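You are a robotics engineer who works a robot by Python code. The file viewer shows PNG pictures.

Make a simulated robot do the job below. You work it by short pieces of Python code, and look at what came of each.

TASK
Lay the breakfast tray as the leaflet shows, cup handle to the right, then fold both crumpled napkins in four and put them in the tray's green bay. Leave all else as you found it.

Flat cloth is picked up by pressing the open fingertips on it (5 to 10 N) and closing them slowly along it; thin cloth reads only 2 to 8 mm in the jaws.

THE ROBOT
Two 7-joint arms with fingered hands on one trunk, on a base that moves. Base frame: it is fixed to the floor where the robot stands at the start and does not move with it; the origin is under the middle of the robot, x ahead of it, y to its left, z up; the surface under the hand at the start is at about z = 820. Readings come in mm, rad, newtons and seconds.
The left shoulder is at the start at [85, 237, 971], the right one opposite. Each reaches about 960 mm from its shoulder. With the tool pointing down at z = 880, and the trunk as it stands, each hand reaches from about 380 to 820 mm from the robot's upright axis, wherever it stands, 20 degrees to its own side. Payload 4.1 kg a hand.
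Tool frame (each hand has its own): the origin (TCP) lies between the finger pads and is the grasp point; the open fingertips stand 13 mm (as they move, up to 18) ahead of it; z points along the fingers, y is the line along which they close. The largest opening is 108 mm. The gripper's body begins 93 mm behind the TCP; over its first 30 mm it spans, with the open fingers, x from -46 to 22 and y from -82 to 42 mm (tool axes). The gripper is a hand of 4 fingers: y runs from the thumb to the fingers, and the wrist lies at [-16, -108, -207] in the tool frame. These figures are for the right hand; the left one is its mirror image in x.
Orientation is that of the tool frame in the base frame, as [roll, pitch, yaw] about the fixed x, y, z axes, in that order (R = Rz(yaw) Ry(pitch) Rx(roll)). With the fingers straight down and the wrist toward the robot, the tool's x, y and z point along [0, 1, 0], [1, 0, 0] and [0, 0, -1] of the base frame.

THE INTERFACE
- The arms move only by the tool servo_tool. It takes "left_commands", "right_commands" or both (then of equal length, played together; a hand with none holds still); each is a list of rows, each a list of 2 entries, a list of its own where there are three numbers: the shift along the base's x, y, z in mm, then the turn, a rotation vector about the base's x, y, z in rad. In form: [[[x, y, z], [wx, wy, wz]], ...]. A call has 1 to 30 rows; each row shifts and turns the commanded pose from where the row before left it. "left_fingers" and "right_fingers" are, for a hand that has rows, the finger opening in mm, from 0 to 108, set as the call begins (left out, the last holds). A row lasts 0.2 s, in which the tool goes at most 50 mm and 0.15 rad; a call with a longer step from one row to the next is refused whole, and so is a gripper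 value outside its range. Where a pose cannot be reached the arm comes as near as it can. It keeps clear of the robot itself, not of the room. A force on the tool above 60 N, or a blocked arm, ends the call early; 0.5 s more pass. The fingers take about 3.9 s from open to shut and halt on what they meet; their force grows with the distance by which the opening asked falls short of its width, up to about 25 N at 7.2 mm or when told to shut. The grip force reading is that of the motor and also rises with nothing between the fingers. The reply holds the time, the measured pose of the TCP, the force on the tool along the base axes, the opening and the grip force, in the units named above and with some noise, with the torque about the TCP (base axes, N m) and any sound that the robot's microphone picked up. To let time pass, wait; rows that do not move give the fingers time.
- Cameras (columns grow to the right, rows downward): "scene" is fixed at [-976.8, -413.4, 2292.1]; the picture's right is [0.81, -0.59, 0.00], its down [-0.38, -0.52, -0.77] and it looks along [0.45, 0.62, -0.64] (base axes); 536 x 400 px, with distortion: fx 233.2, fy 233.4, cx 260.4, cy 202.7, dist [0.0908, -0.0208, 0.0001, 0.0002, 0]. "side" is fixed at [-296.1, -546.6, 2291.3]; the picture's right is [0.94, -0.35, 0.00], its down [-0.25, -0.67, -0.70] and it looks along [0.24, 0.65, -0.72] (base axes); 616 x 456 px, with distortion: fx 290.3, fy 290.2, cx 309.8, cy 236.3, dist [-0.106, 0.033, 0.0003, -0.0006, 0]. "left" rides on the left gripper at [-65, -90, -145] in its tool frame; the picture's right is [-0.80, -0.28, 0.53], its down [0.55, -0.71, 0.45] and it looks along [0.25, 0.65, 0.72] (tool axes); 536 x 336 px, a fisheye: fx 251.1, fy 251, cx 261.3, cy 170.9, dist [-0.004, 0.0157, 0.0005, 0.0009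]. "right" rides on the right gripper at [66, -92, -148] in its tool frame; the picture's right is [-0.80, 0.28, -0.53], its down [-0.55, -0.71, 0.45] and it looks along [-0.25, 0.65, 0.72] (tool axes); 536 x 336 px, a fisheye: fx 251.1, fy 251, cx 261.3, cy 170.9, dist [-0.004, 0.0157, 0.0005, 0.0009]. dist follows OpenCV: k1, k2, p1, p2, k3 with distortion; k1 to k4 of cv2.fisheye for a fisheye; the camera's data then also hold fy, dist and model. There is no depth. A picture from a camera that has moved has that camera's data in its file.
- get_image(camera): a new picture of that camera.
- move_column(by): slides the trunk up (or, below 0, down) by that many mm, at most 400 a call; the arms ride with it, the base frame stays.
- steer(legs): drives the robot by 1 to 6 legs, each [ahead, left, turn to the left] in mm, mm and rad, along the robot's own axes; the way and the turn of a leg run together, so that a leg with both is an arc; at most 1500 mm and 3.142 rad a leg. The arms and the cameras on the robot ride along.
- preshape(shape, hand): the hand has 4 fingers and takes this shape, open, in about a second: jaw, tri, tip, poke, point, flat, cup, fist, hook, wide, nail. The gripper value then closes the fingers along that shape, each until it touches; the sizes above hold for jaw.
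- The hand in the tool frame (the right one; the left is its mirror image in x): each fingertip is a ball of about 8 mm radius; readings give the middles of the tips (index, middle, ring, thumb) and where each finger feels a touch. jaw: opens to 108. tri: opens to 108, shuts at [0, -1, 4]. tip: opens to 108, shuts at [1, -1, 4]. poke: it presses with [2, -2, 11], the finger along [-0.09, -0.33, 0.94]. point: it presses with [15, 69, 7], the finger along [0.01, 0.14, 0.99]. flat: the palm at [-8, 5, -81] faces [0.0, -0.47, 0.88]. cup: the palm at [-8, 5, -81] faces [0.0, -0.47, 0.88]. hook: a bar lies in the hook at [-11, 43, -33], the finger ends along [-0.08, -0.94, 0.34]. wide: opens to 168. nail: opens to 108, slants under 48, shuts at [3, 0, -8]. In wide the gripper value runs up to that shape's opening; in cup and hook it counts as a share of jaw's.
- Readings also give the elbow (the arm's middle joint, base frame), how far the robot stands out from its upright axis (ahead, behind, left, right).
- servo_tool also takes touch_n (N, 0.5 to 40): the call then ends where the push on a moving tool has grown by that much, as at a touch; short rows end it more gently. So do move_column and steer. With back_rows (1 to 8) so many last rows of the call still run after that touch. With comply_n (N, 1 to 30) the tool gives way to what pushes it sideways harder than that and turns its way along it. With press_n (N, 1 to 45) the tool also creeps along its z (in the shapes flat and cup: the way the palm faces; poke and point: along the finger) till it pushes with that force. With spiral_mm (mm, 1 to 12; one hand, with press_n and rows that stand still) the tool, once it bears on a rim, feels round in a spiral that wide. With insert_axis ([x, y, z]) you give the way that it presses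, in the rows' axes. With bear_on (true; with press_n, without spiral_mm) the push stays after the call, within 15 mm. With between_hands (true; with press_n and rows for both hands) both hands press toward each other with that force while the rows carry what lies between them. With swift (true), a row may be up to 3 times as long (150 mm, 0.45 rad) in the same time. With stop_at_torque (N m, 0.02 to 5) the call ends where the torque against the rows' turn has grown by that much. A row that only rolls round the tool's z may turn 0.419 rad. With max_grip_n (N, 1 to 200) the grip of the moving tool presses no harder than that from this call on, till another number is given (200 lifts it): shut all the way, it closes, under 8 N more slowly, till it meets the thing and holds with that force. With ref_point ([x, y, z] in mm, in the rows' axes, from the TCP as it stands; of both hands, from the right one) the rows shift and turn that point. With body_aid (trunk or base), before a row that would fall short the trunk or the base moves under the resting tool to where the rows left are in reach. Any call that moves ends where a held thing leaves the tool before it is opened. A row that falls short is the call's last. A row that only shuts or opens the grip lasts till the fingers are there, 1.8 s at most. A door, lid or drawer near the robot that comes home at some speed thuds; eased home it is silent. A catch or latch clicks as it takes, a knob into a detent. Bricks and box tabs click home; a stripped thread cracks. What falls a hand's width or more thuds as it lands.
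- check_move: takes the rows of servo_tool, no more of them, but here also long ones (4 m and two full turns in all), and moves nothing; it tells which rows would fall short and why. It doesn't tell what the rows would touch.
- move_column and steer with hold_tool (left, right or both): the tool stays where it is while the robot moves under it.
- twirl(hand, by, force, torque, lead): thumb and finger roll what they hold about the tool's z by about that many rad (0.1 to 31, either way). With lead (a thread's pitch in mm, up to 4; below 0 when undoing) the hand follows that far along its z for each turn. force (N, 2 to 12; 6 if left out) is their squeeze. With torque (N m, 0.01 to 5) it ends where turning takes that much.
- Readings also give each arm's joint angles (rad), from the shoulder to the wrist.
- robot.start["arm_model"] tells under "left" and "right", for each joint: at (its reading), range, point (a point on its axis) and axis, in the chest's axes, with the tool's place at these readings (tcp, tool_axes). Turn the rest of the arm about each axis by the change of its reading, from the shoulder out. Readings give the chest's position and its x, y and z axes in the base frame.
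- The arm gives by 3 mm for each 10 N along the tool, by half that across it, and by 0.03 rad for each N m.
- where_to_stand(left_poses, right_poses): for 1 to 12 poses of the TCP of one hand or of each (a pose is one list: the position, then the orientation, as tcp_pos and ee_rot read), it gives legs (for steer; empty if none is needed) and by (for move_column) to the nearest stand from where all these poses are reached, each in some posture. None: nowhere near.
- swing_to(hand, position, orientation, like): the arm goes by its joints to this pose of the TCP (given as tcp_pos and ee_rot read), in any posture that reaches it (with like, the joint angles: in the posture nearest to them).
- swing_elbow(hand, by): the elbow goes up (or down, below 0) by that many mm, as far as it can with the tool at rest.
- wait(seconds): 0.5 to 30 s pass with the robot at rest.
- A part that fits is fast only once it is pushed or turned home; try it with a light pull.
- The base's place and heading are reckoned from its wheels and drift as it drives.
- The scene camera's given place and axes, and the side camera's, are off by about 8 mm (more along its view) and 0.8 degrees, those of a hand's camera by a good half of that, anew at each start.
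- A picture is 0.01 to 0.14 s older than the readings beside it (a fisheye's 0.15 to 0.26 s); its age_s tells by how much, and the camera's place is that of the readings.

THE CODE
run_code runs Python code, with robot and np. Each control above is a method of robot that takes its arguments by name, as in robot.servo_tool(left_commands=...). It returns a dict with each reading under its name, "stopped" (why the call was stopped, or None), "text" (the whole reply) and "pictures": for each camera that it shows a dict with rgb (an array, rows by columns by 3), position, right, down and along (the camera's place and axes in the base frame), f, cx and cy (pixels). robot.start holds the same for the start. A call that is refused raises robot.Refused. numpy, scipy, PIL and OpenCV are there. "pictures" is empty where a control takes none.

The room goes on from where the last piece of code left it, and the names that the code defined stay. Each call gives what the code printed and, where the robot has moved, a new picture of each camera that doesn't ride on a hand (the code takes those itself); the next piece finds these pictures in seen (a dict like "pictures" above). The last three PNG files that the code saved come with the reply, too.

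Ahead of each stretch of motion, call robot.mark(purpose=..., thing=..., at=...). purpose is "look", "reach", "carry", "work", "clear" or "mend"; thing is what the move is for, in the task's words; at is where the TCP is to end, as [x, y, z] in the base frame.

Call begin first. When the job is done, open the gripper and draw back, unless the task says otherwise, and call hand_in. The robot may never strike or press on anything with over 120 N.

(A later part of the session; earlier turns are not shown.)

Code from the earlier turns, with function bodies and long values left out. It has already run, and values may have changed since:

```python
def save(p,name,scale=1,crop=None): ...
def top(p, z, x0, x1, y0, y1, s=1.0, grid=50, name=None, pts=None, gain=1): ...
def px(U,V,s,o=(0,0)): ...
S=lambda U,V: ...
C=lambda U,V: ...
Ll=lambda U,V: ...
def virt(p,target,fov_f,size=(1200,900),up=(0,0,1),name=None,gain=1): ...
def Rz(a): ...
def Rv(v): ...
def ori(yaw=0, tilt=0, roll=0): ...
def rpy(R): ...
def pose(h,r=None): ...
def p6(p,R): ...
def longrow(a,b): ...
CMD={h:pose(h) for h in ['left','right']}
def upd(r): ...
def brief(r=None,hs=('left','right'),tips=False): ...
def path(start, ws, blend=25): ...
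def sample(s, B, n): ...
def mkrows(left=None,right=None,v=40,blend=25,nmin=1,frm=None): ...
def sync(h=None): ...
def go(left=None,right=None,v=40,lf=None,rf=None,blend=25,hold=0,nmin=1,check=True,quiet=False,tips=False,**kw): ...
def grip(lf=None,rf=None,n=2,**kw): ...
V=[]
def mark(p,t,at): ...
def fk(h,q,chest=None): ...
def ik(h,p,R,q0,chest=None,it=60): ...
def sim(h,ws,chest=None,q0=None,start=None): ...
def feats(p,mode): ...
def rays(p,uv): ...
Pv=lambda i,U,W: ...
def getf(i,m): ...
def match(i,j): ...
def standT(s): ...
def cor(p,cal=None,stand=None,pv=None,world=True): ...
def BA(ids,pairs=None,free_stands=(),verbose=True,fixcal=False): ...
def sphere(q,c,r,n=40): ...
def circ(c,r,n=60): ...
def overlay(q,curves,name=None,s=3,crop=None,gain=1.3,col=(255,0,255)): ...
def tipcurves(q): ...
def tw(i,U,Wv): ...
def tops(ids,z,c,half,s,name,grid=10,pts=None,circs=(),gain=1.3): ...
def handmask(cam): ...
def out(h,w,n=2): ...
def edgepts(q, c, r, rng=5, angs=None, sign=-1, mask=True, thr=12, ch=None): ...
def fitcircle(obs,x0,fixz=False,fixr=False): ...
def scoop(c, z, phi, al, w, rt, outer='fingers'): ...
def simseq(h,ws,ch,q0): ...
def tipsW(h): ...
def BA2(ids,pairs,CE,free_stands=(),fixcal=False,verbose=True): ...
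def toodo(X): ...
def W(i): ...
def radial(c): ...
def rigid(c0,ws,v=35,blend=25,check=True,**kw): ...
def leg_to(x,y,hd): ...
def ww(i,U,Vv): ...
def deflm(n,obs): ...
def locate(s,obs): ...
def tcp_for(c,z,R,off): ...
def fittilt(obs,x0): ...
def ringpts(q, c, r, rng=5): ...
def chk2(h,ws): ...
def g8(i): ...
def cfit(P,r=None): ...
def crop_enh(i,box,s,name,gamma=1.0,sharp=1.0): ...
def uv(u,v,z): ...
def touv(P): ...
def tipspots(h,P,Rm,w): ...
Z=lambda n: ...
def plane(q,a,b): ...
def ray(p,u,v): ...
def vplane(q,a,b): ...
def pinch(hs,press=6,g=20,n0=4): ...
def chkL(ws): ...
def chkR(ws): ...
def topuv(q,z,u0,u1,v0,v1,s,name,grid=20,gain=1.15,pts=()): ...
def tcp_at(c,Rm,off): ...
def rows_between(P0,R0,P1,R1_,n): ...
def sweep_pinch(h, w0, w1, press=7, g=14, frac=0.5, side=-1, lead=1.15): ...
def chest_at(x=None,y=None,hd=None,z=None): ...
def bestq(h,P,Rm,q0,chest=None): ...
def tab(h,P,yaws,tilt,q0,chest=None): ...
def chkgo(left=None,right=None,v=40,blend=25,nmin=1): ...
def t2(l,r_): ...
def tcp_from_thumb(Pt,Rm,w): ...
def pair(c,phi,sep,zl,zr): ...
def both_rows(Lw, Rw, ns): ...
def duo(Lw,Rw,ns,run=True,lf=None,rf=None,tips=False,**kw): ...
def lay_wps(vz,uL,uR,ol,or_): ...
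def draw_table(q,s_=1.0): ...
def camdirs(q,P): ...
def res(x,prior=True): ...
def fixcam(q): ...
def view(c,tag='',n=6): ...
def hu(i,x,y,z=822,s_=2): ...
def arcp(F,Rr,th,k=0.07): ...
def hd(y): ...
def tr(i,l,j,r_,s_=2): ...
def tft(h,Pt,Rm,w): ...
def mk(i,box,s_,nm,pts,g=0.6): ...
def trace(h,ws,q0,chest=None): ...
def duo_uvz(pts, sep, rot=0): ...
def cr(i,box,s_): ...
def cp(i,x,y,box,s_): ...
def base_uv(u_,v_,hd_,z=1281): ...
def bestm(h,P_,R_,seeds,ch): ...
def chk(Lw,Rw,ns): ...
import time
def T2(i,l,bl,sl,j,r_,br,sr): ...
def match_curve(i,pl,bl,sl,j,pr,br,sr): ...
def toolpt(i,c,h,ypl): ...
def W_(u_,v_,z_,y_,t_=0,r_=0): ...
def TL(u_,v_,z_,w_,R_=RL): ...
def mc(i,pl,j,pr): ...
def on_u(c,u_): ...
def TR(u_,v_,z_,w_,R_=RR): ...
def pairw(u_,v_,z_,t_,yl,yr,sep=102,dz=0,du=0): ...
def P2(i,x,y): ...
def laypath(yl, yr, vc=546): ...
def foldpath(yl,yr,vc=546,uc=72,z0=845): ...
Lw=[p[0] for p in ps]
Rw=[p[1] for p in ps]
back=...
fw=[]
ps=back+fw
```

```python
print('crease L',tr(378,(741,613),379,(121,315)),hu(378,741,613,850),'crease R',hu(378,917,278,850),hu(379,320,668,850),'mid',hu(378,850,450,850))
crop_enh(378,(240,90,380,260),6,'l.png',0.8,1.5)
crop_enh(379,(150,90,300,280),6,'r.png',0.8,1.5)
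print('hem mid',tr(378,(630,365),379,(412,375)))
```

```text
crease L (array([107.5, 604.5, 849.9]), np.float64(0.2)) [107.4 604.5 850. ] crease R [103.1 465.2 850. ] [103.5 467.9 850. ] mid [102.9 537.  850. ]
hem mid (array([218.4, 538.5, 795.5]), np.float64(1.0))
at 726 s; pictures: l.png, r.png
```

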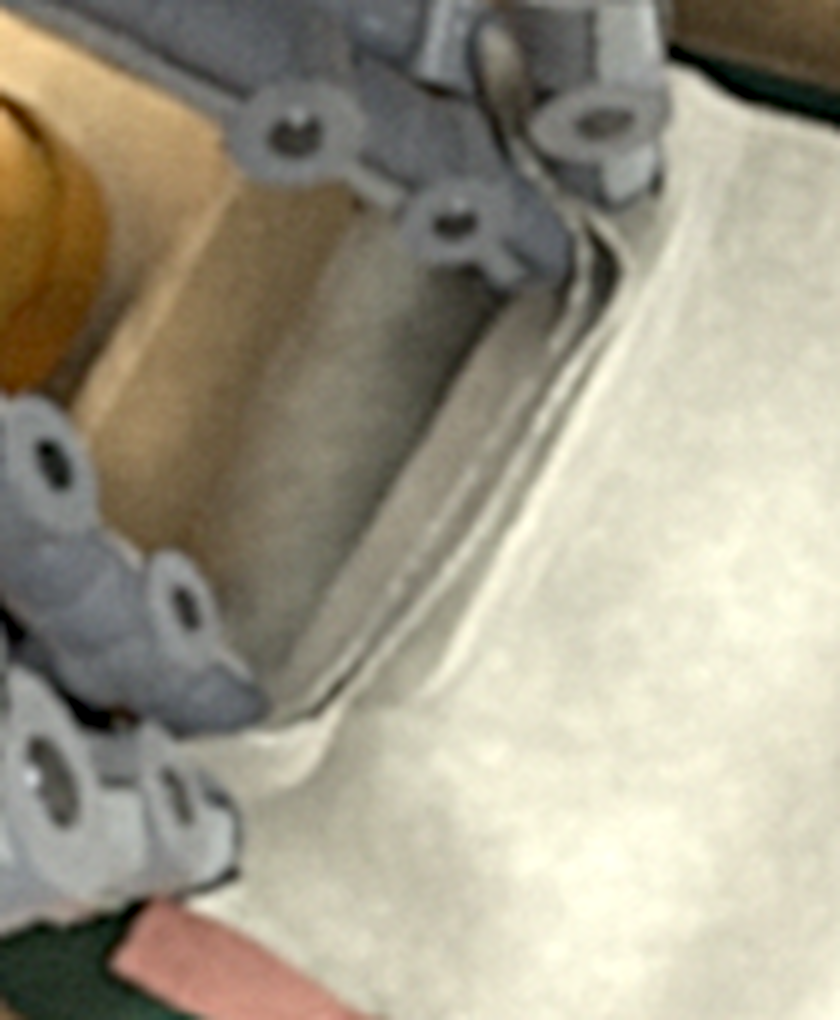

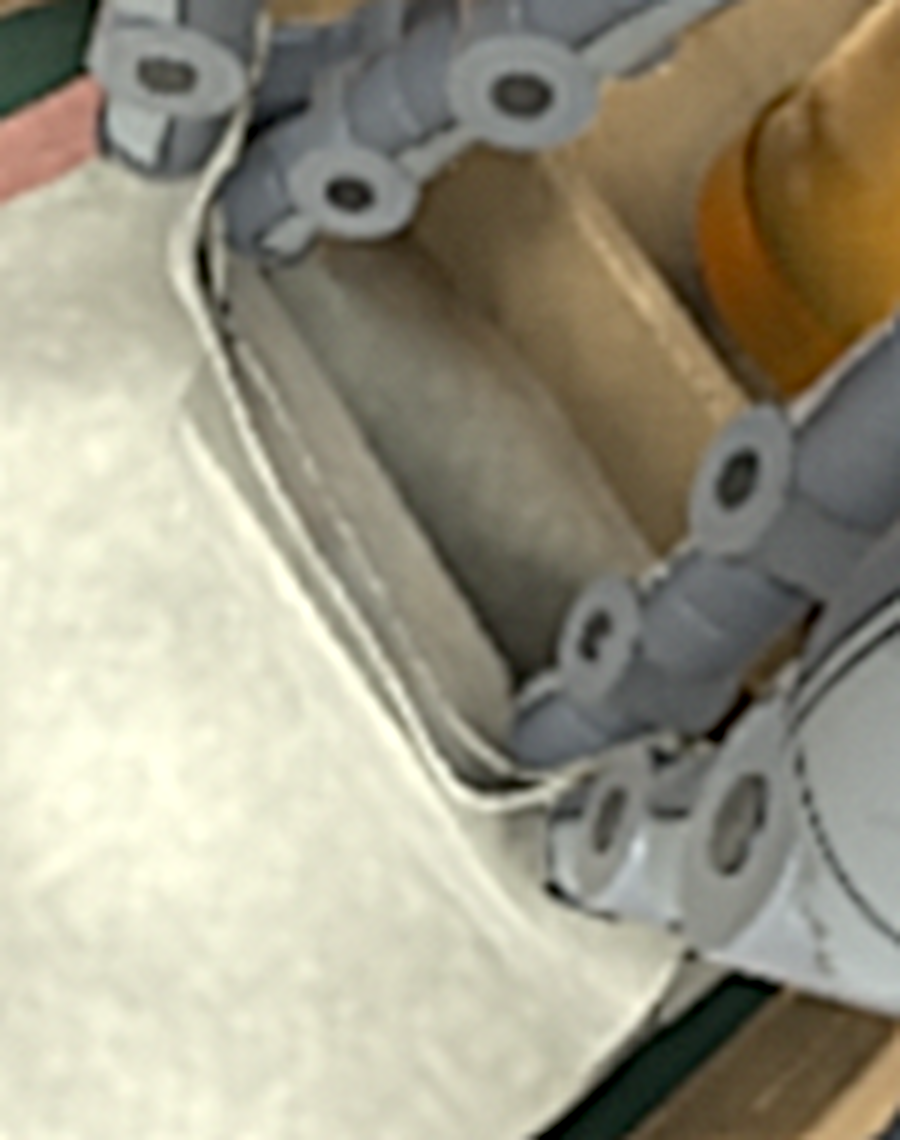

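```python
p0=(CMD['left'],CMD['right'])
ps=[p0,pairw(209,538,880,0,-17,39,102,0,-3),pairw(226,538,885,8,-17,39,104,0,-2),pairw(228,538,905,8,-17,39,110,0,0),pairw(215,538,950,5,-17,39,124,0,0)]
Lw=[p[0] for p in ps]; Rw=[p[1] for p in ps]
duo(Lw,Rw,[5,3,3,2,3],run=False)
mark('clear','cream napkin',Rw[-1][0])
r=duo(Lw,Rw,[5,3,3,2,3],lf=16,rf=16,tips=True)
time.sleep(1.0)
_=view('left','rel4',6); _=view('right','rel4',6); print(len(V))
save(V[-2],'l.png',2); save(V[-1],'r.png',2)
```

```text
n 16 {'left': (np.float64(16.3), np.float64(0.051)), 'right': (np.float64(16.2), np.float64(0.051))} sep [102, 102, 102, 102, 102, 102, 102, 102, 102, 102, 102, 105, 108, 112, 116, 121, 124]
every row is in reach
t 731.3 stopped: None | base [-27.9, -302.5, 0.169] chest z 1281.9
  left [614.4  51.4 950.8] rot [  0.   -5.3 -16.7] F [1.7, 0.6, 2.8] T [0.16, 0.54, -0.05] w 18.1 g 0.0 q [1.007, 1.131, -1.346, 1.873, 0.731, -0.654, 0.887] elb [210.0, 276.0, 1232.0]
    tips [[-9.7, 15.9, 3.6], [9.7, 16.2, 3.9], [27.1, -7.5, -59.9], [-0.2, -15.7, 3.7]]
  right [640.9 -70.1 949.7] rot [ 0.  -4.9 38.9] F [-1.1, 2.4, -2.9] T [-0.16, -0.27, -0.12] w 16.9 g 0.1 q [1.203, 0.354, -1.075, 1.264, -2.37, 1.002, -2.47] elb [466.0, -486.0, 1175.0]
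    tips [[9.4, 15.8, 4.3], [-9.1, 16.2, 3.8], [-26.4, -7.5, -59.6], [-0.1, -16.4, 3.6]]
   > left joints allow a turn about the tool's z of: [0.349, -1.222]
   > right joints allow a turn about the tool's z of: [1.745, -0.349]
  uv left [214.6 599.3 950.8] err [-0.2 -0.8  0.8]
  uv right [214.4 474.9 949.7] err [-0.4 -1.2 -1.3]
382
at 731 s; pictures: scene, side, l.png, r.png
```

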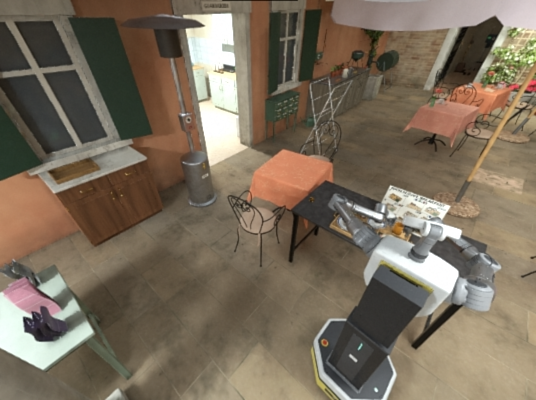

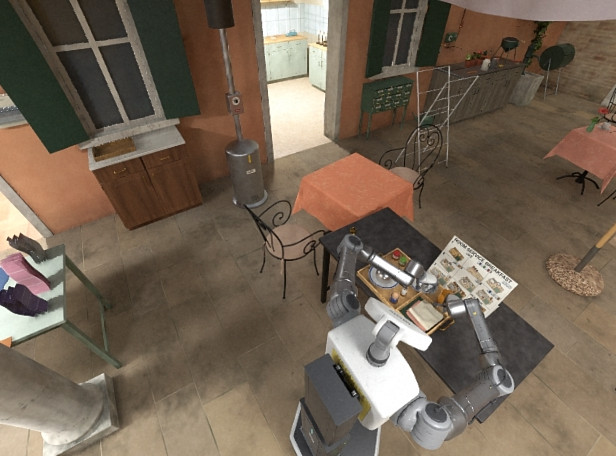

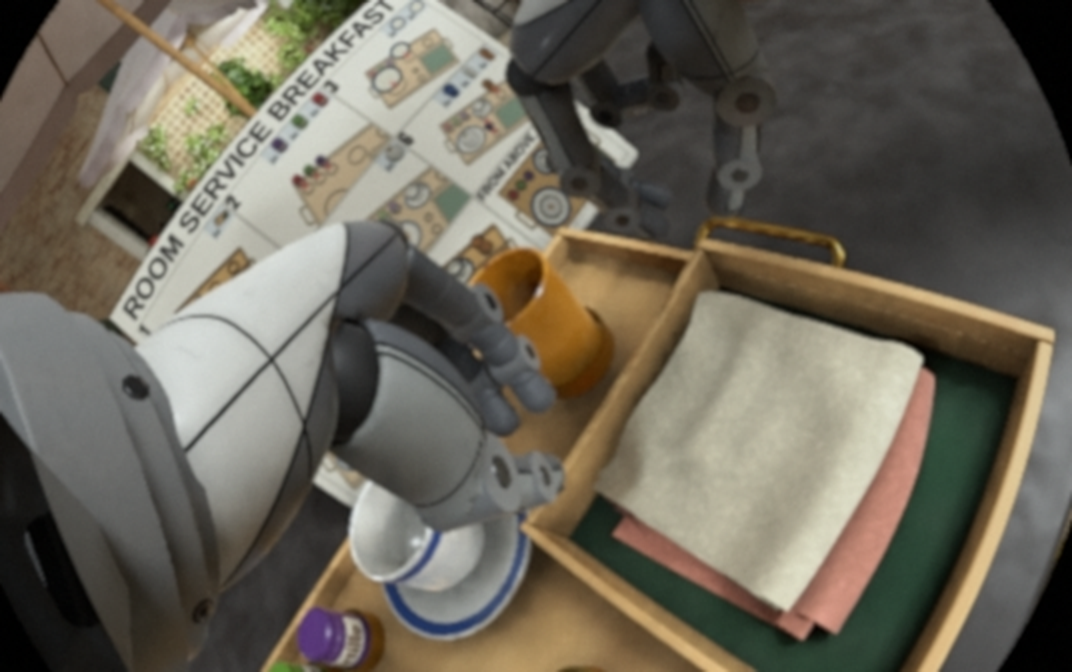

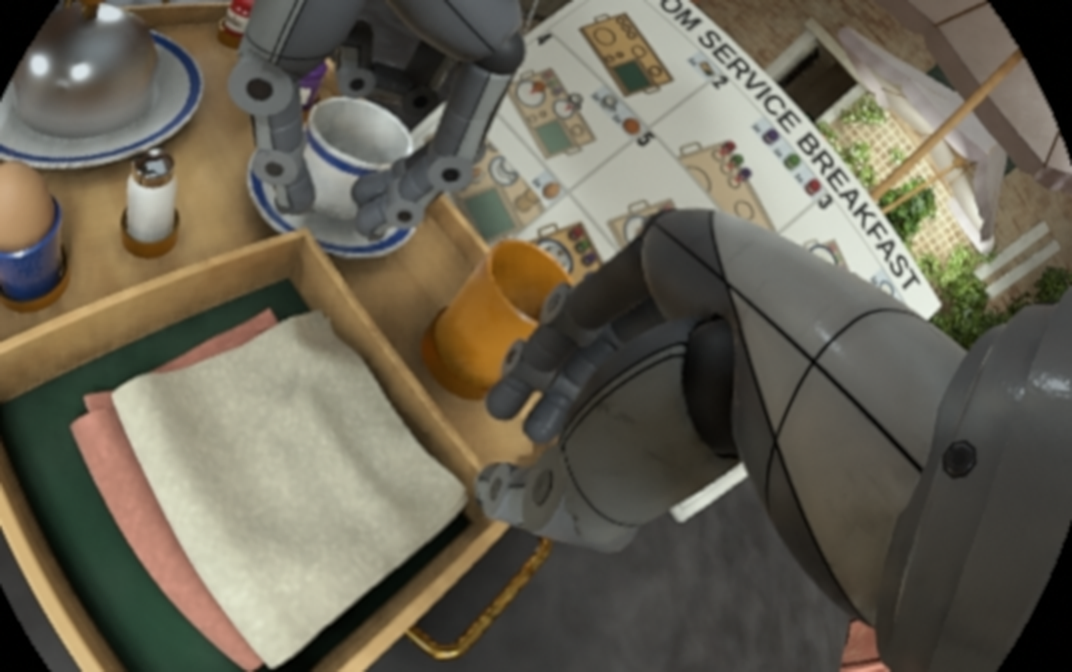

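```python
for nm,l_,r_ in [('far-left',(597,489),(322,311)),('far-right',(701,293),(467,492)),('near-left',(787,611),(112,394)),('near-right',(923,357),(272,667))]:
    print(nm,tr(380,l_,381,r_))
print('wall',tr(380,(526,527),381,(306,231)),tr(380,(700,246),381,(500,505)))
crop_enh(380,(280,120,500,336),5,'l.png',0.9,1.5)
crop_enh(381,(20,130,260,336),5,'r.png',0.9,1.5)
```

```text
far-left (array([245.7, 604.4, 836.4]), np.float64(1.0))
far-right (array([251.3, 465.3, 845.1]), np.float64(0.4))
near-left (array([110.4, 602.6, 849.4]), np.float64(0.1))
near-right (array([107.6, 458. , 843.6]), np.float64(0.2))
wall (array([248.6, 644. , 867.4]), np.float64(0.2)) (array([244.5, 452.2, 877.4]), np.float64(2.3))
at 731 s; pictures: l.png, r.png
```

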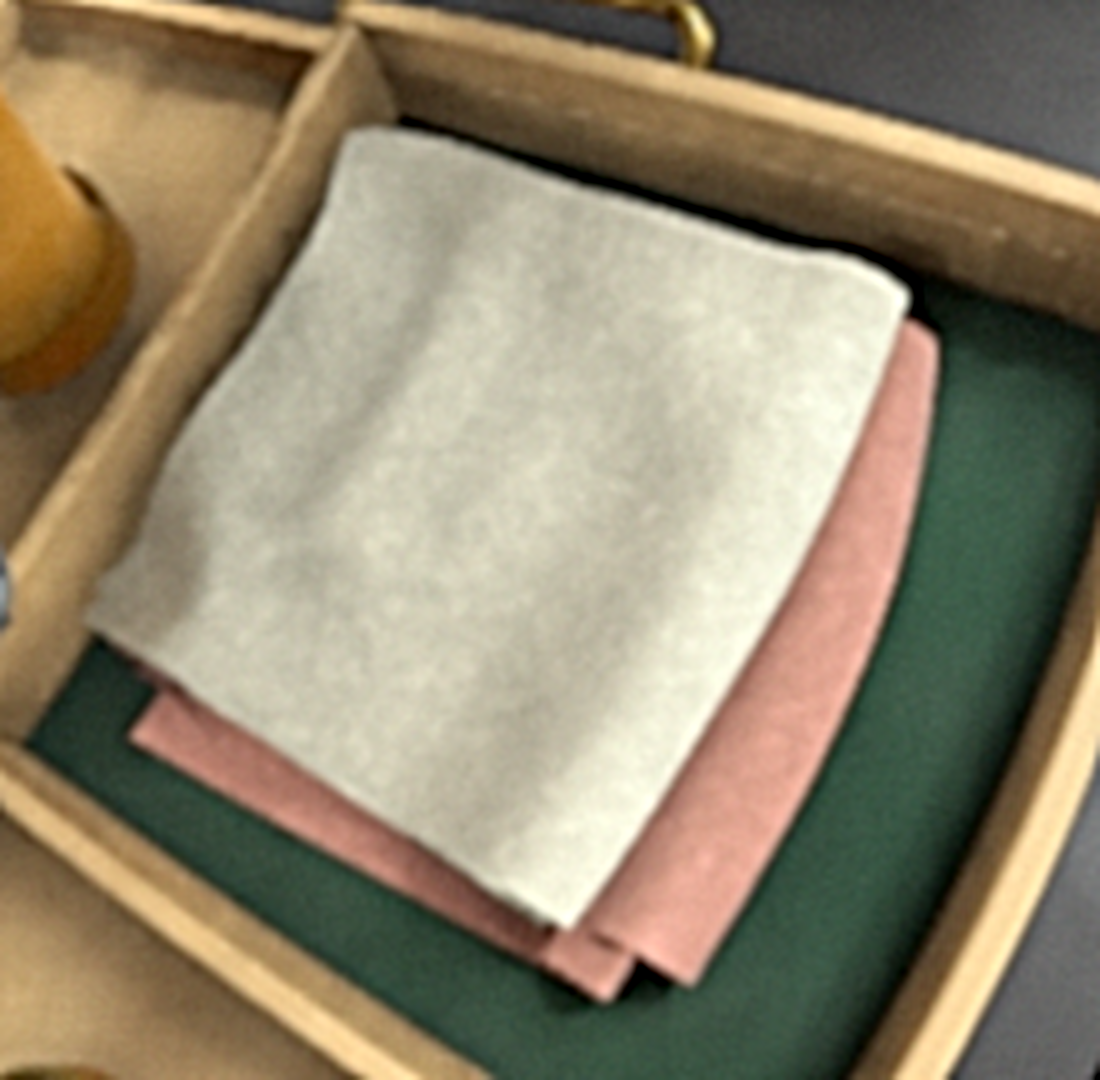

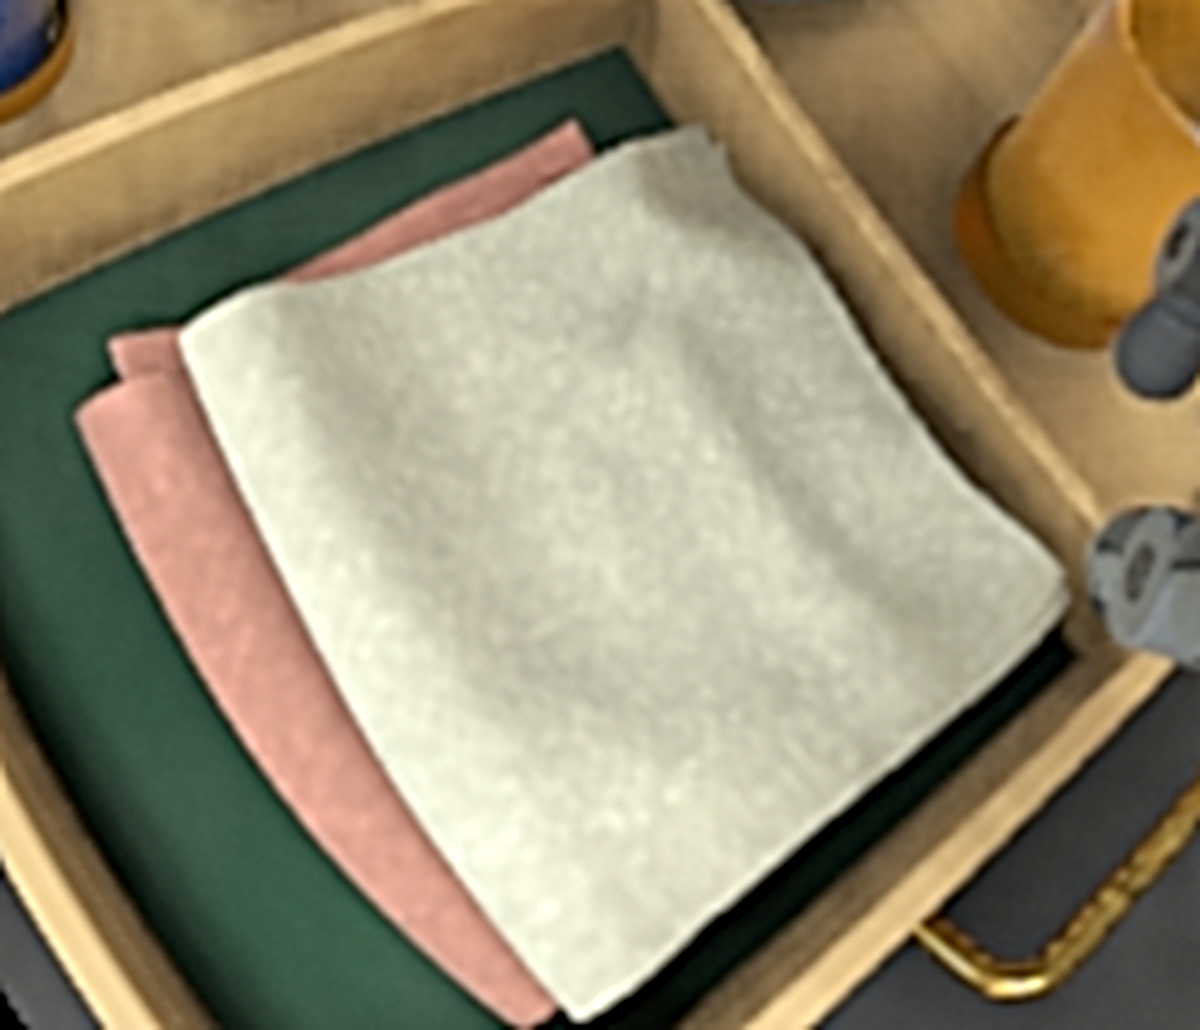

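```python
Lw=[W_(160,630,1030,-14,4),W_(-30,720,1110,-5,5)]
Rw=[W_(160,450,1030,36,4),W_(-30,400,1110,28,5)]
duo(Lw,Rw,[5,9],run=False)
mark('clear','cream napkin',Rw[-1][0])
r=duo(Lw,Rw,[5,9],lf=80,rf=80)
time.sleep(1.0)
_=view('left','final',8); _=view('right','final',8); _=view('side','final',10); print(len(V))
save(V[-3],'l.png',2); save(V[-2],'r.png',2); crop_enh(len(V)-1,(340,225,530,350),6,'s.png',0.9,1.0)
```

```text
n 14 {'left': (np.float64(31.3), np.float64(0.019)), 'right': (np.float64(29.3), np.float64(0.017))} sep [124, 129, 140, 152, 165, 179, 193, 209, 225, 241, 259, 277, 296, 311, 320]
left hand would fall short: row 12, 13, 14 (row 12: joint 3, 4 at its end (1 is at the shoulder); short by 19.0 mm and 0.017 rad; another posture of the arm reaches the last pose; with body_aid the robot looks for a place from which the rows are in reach)
n 14 {'left': (np.float64(31.3), np.float64(0.019)), 'right': (np.float64(29.3), np.float64(0.017))} sep [124, 129, 140, 152, 165, 179, 193, 209, 225, 241, 259, 277, 296, 311, 320]
left hand would fall short: row 12, 13, 14 (row 12: joint 3, 4 at its end (1 is at the shoulder); short by 19.0 mm and 0.017 rad; another posture of the arm reaches the last pose; with body_aid the robot looks for a place from which the rows are in reach)
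Traceback (most recent call last):
  File "code302", line 5, in <module>
    r=duo(Lw,Rw,[5,9],lf=80,rf=80)
  File "code176", line 29, in duo
    if run: raise RuntimeError('short')
            ^^^^^^^^^^^^^^^^^^^^^^^^^^^
RuntimeError: short
at 731 s; pictures: scene, side
```

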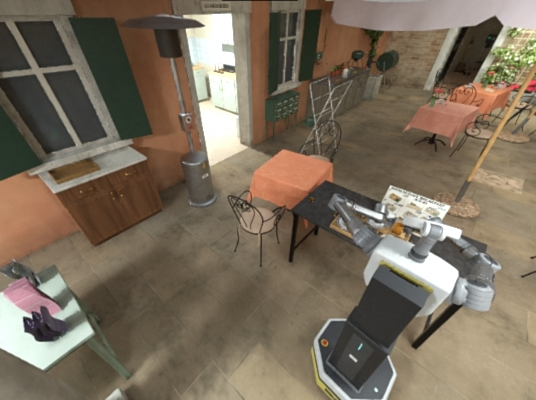

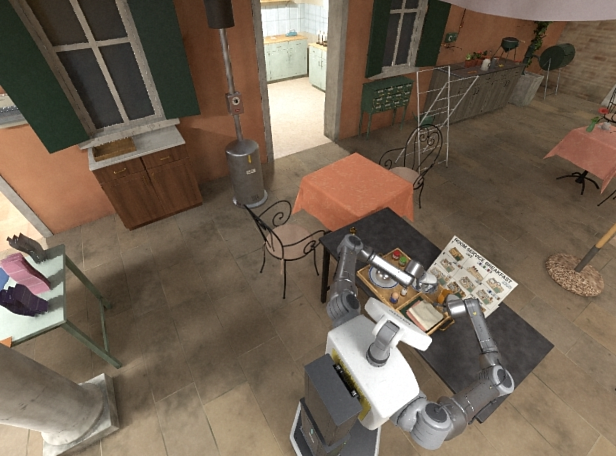

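```python
Rw=[W_(170,450,1030,36,3),W_(30,380,1120,28,0)]
ok=None
for e_ in [(50,690,1120,-14,0),(70,680,1120,-18,0),(90,670,1120,-18,-5)]:
    Lw=[W_(175,625,1030,-16,2),W_(*e_)]
    t=chk(Lw,Rw,[5,8]); print(e_,t)
    if 'short' not in t: ok=Lw; break
mark('clear','cream napkin',Rw[-1][0])
r=duo(ok,Rw,[5,8],lf=80,rf=80)
time.sleep(1.0)
_=view('left','final',8); _=view('right','final',8); _=view('side','final',10); print(len(V))
save(V[-3],'l.png',2); save(V[-2],'r.png',2); crop_enh(len(V)-1,(340,225,530,350),6,'s.png',0.9,1.0)
```

```text
(50, 690, 1120, -14, 0) every row is in reach
t 734.3 stopped: None | base [-27.9, -302.5, 0.169] chest z 1282.4
  left [ 433.4  103.8 1120.8] rot [ -0.1  -0.4 -13.9] F [0.5, 2.9, 2.2] T [-0.23, 0.19, -0.36] w 80.4 g 0.0 q [1.192, 1.744, -1.286, 2.452, 1.152, -0.784, 0.824] elb [37.0, 319.0, 1387.0]
  right [ 481.5 -203.5 1119.6] rot [ 0.  -0.3 28. ] F [-0.2, 1.0, 0.5] T [-0.21, 0.08, 0.05] w 82.6 g 0.0 q [1.321, 0.668, -0.913, 2.058, -2.166, 1.655, -1.969] elb [480.0, -585.0, 1264.0]
   > left joints allow a turn about the tool's z of: [3.84, -0.349]
   > right joints allow a turn about the tool's z of: [5.76, -0.698]
  uv left [  49.1  689.3 1120.8] err [-0.8 -0.8  0.8]
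  uv right [  30.1  378.9 1119.6] err [ 0.3 -1.1 -0.4]
385
at 734 s; pictures: scene, side, l.png, r.png, s.png
```

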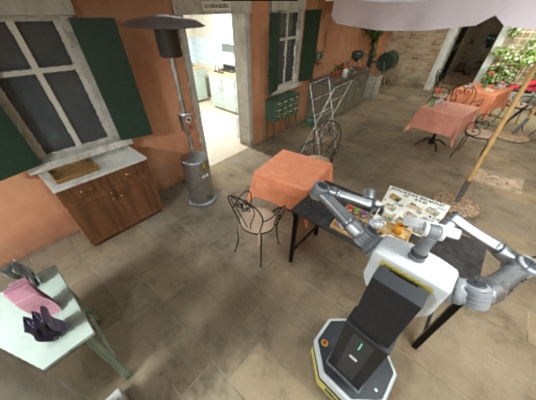

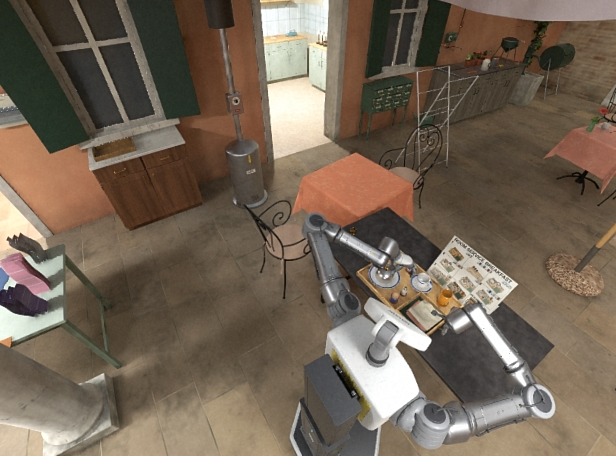

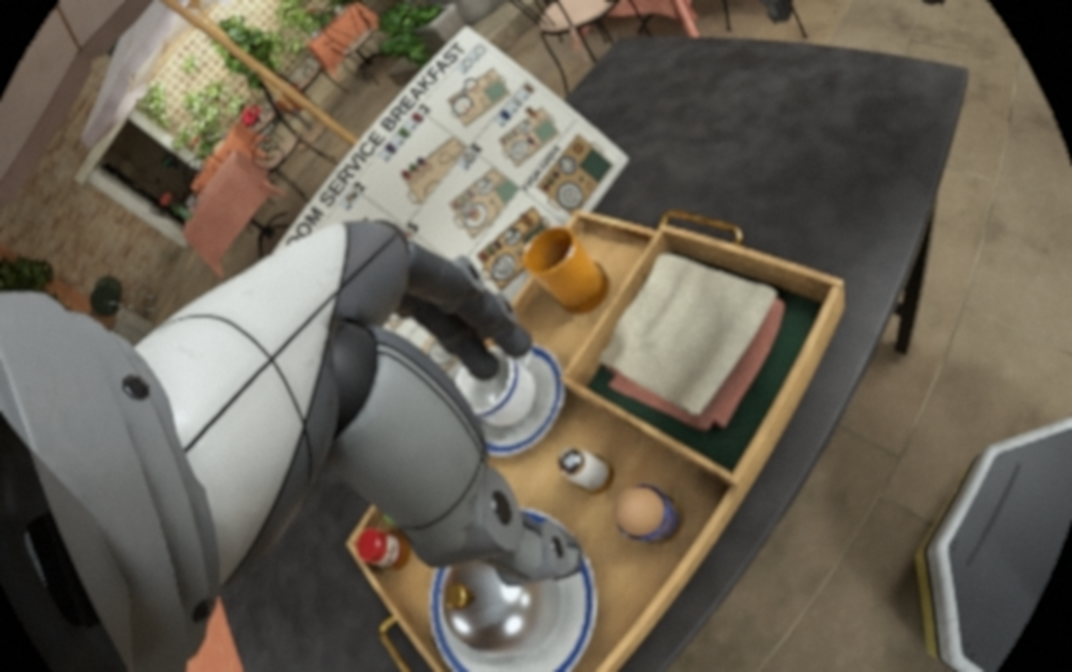

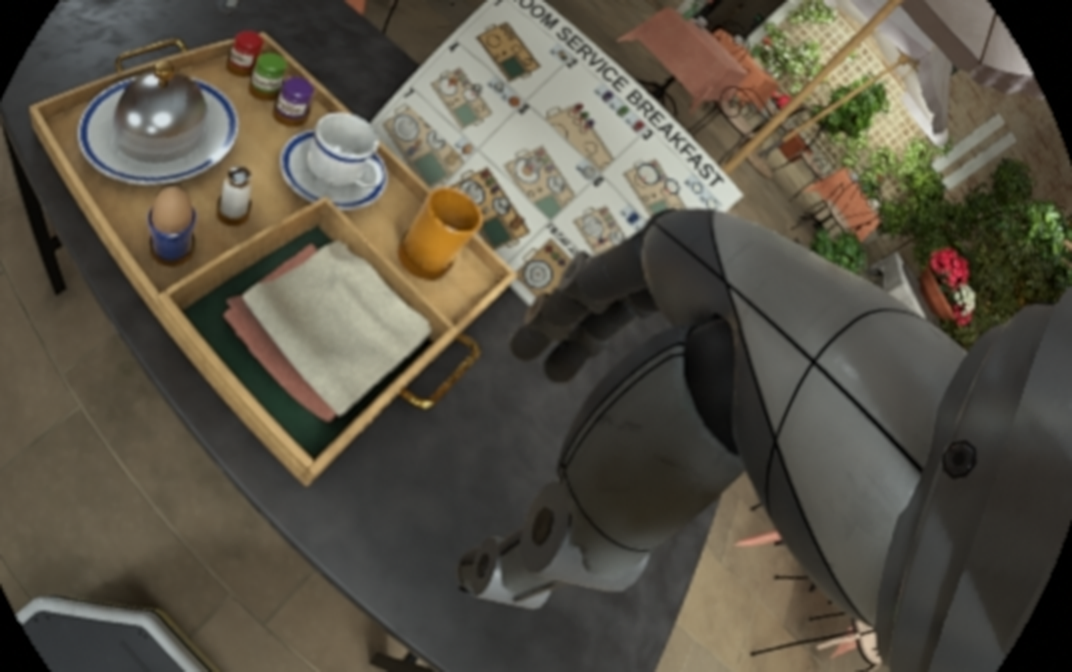

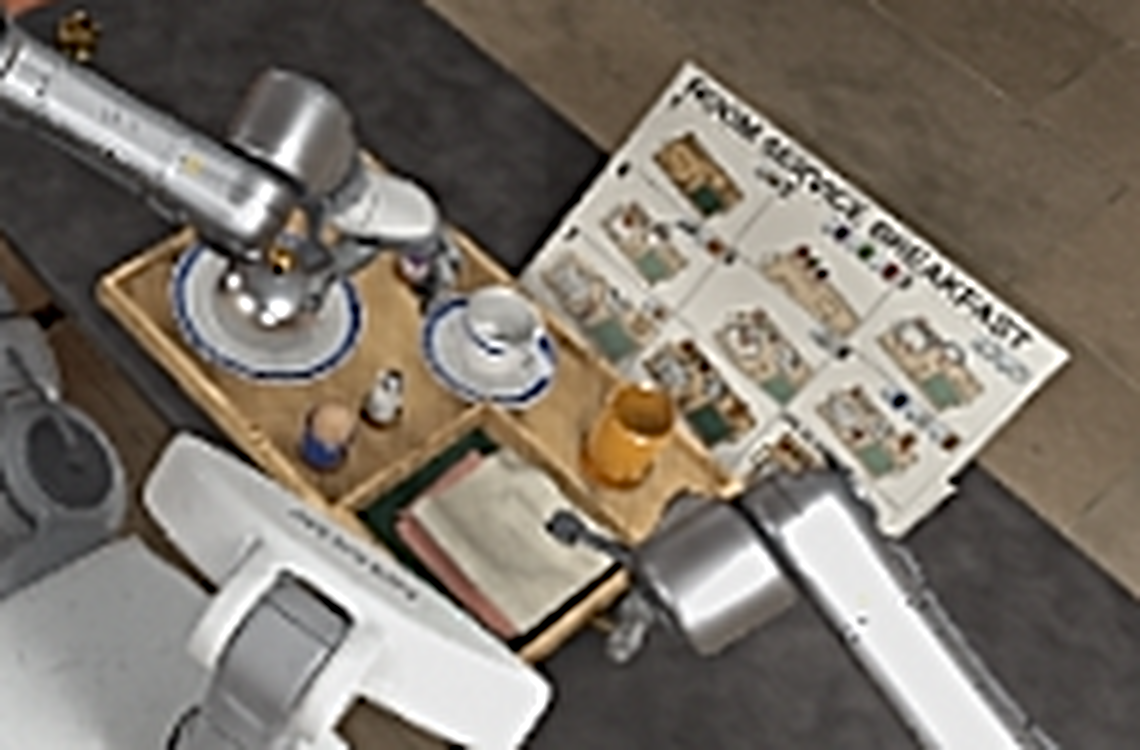

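Request:
hand_in()

```text
Handed in.
```

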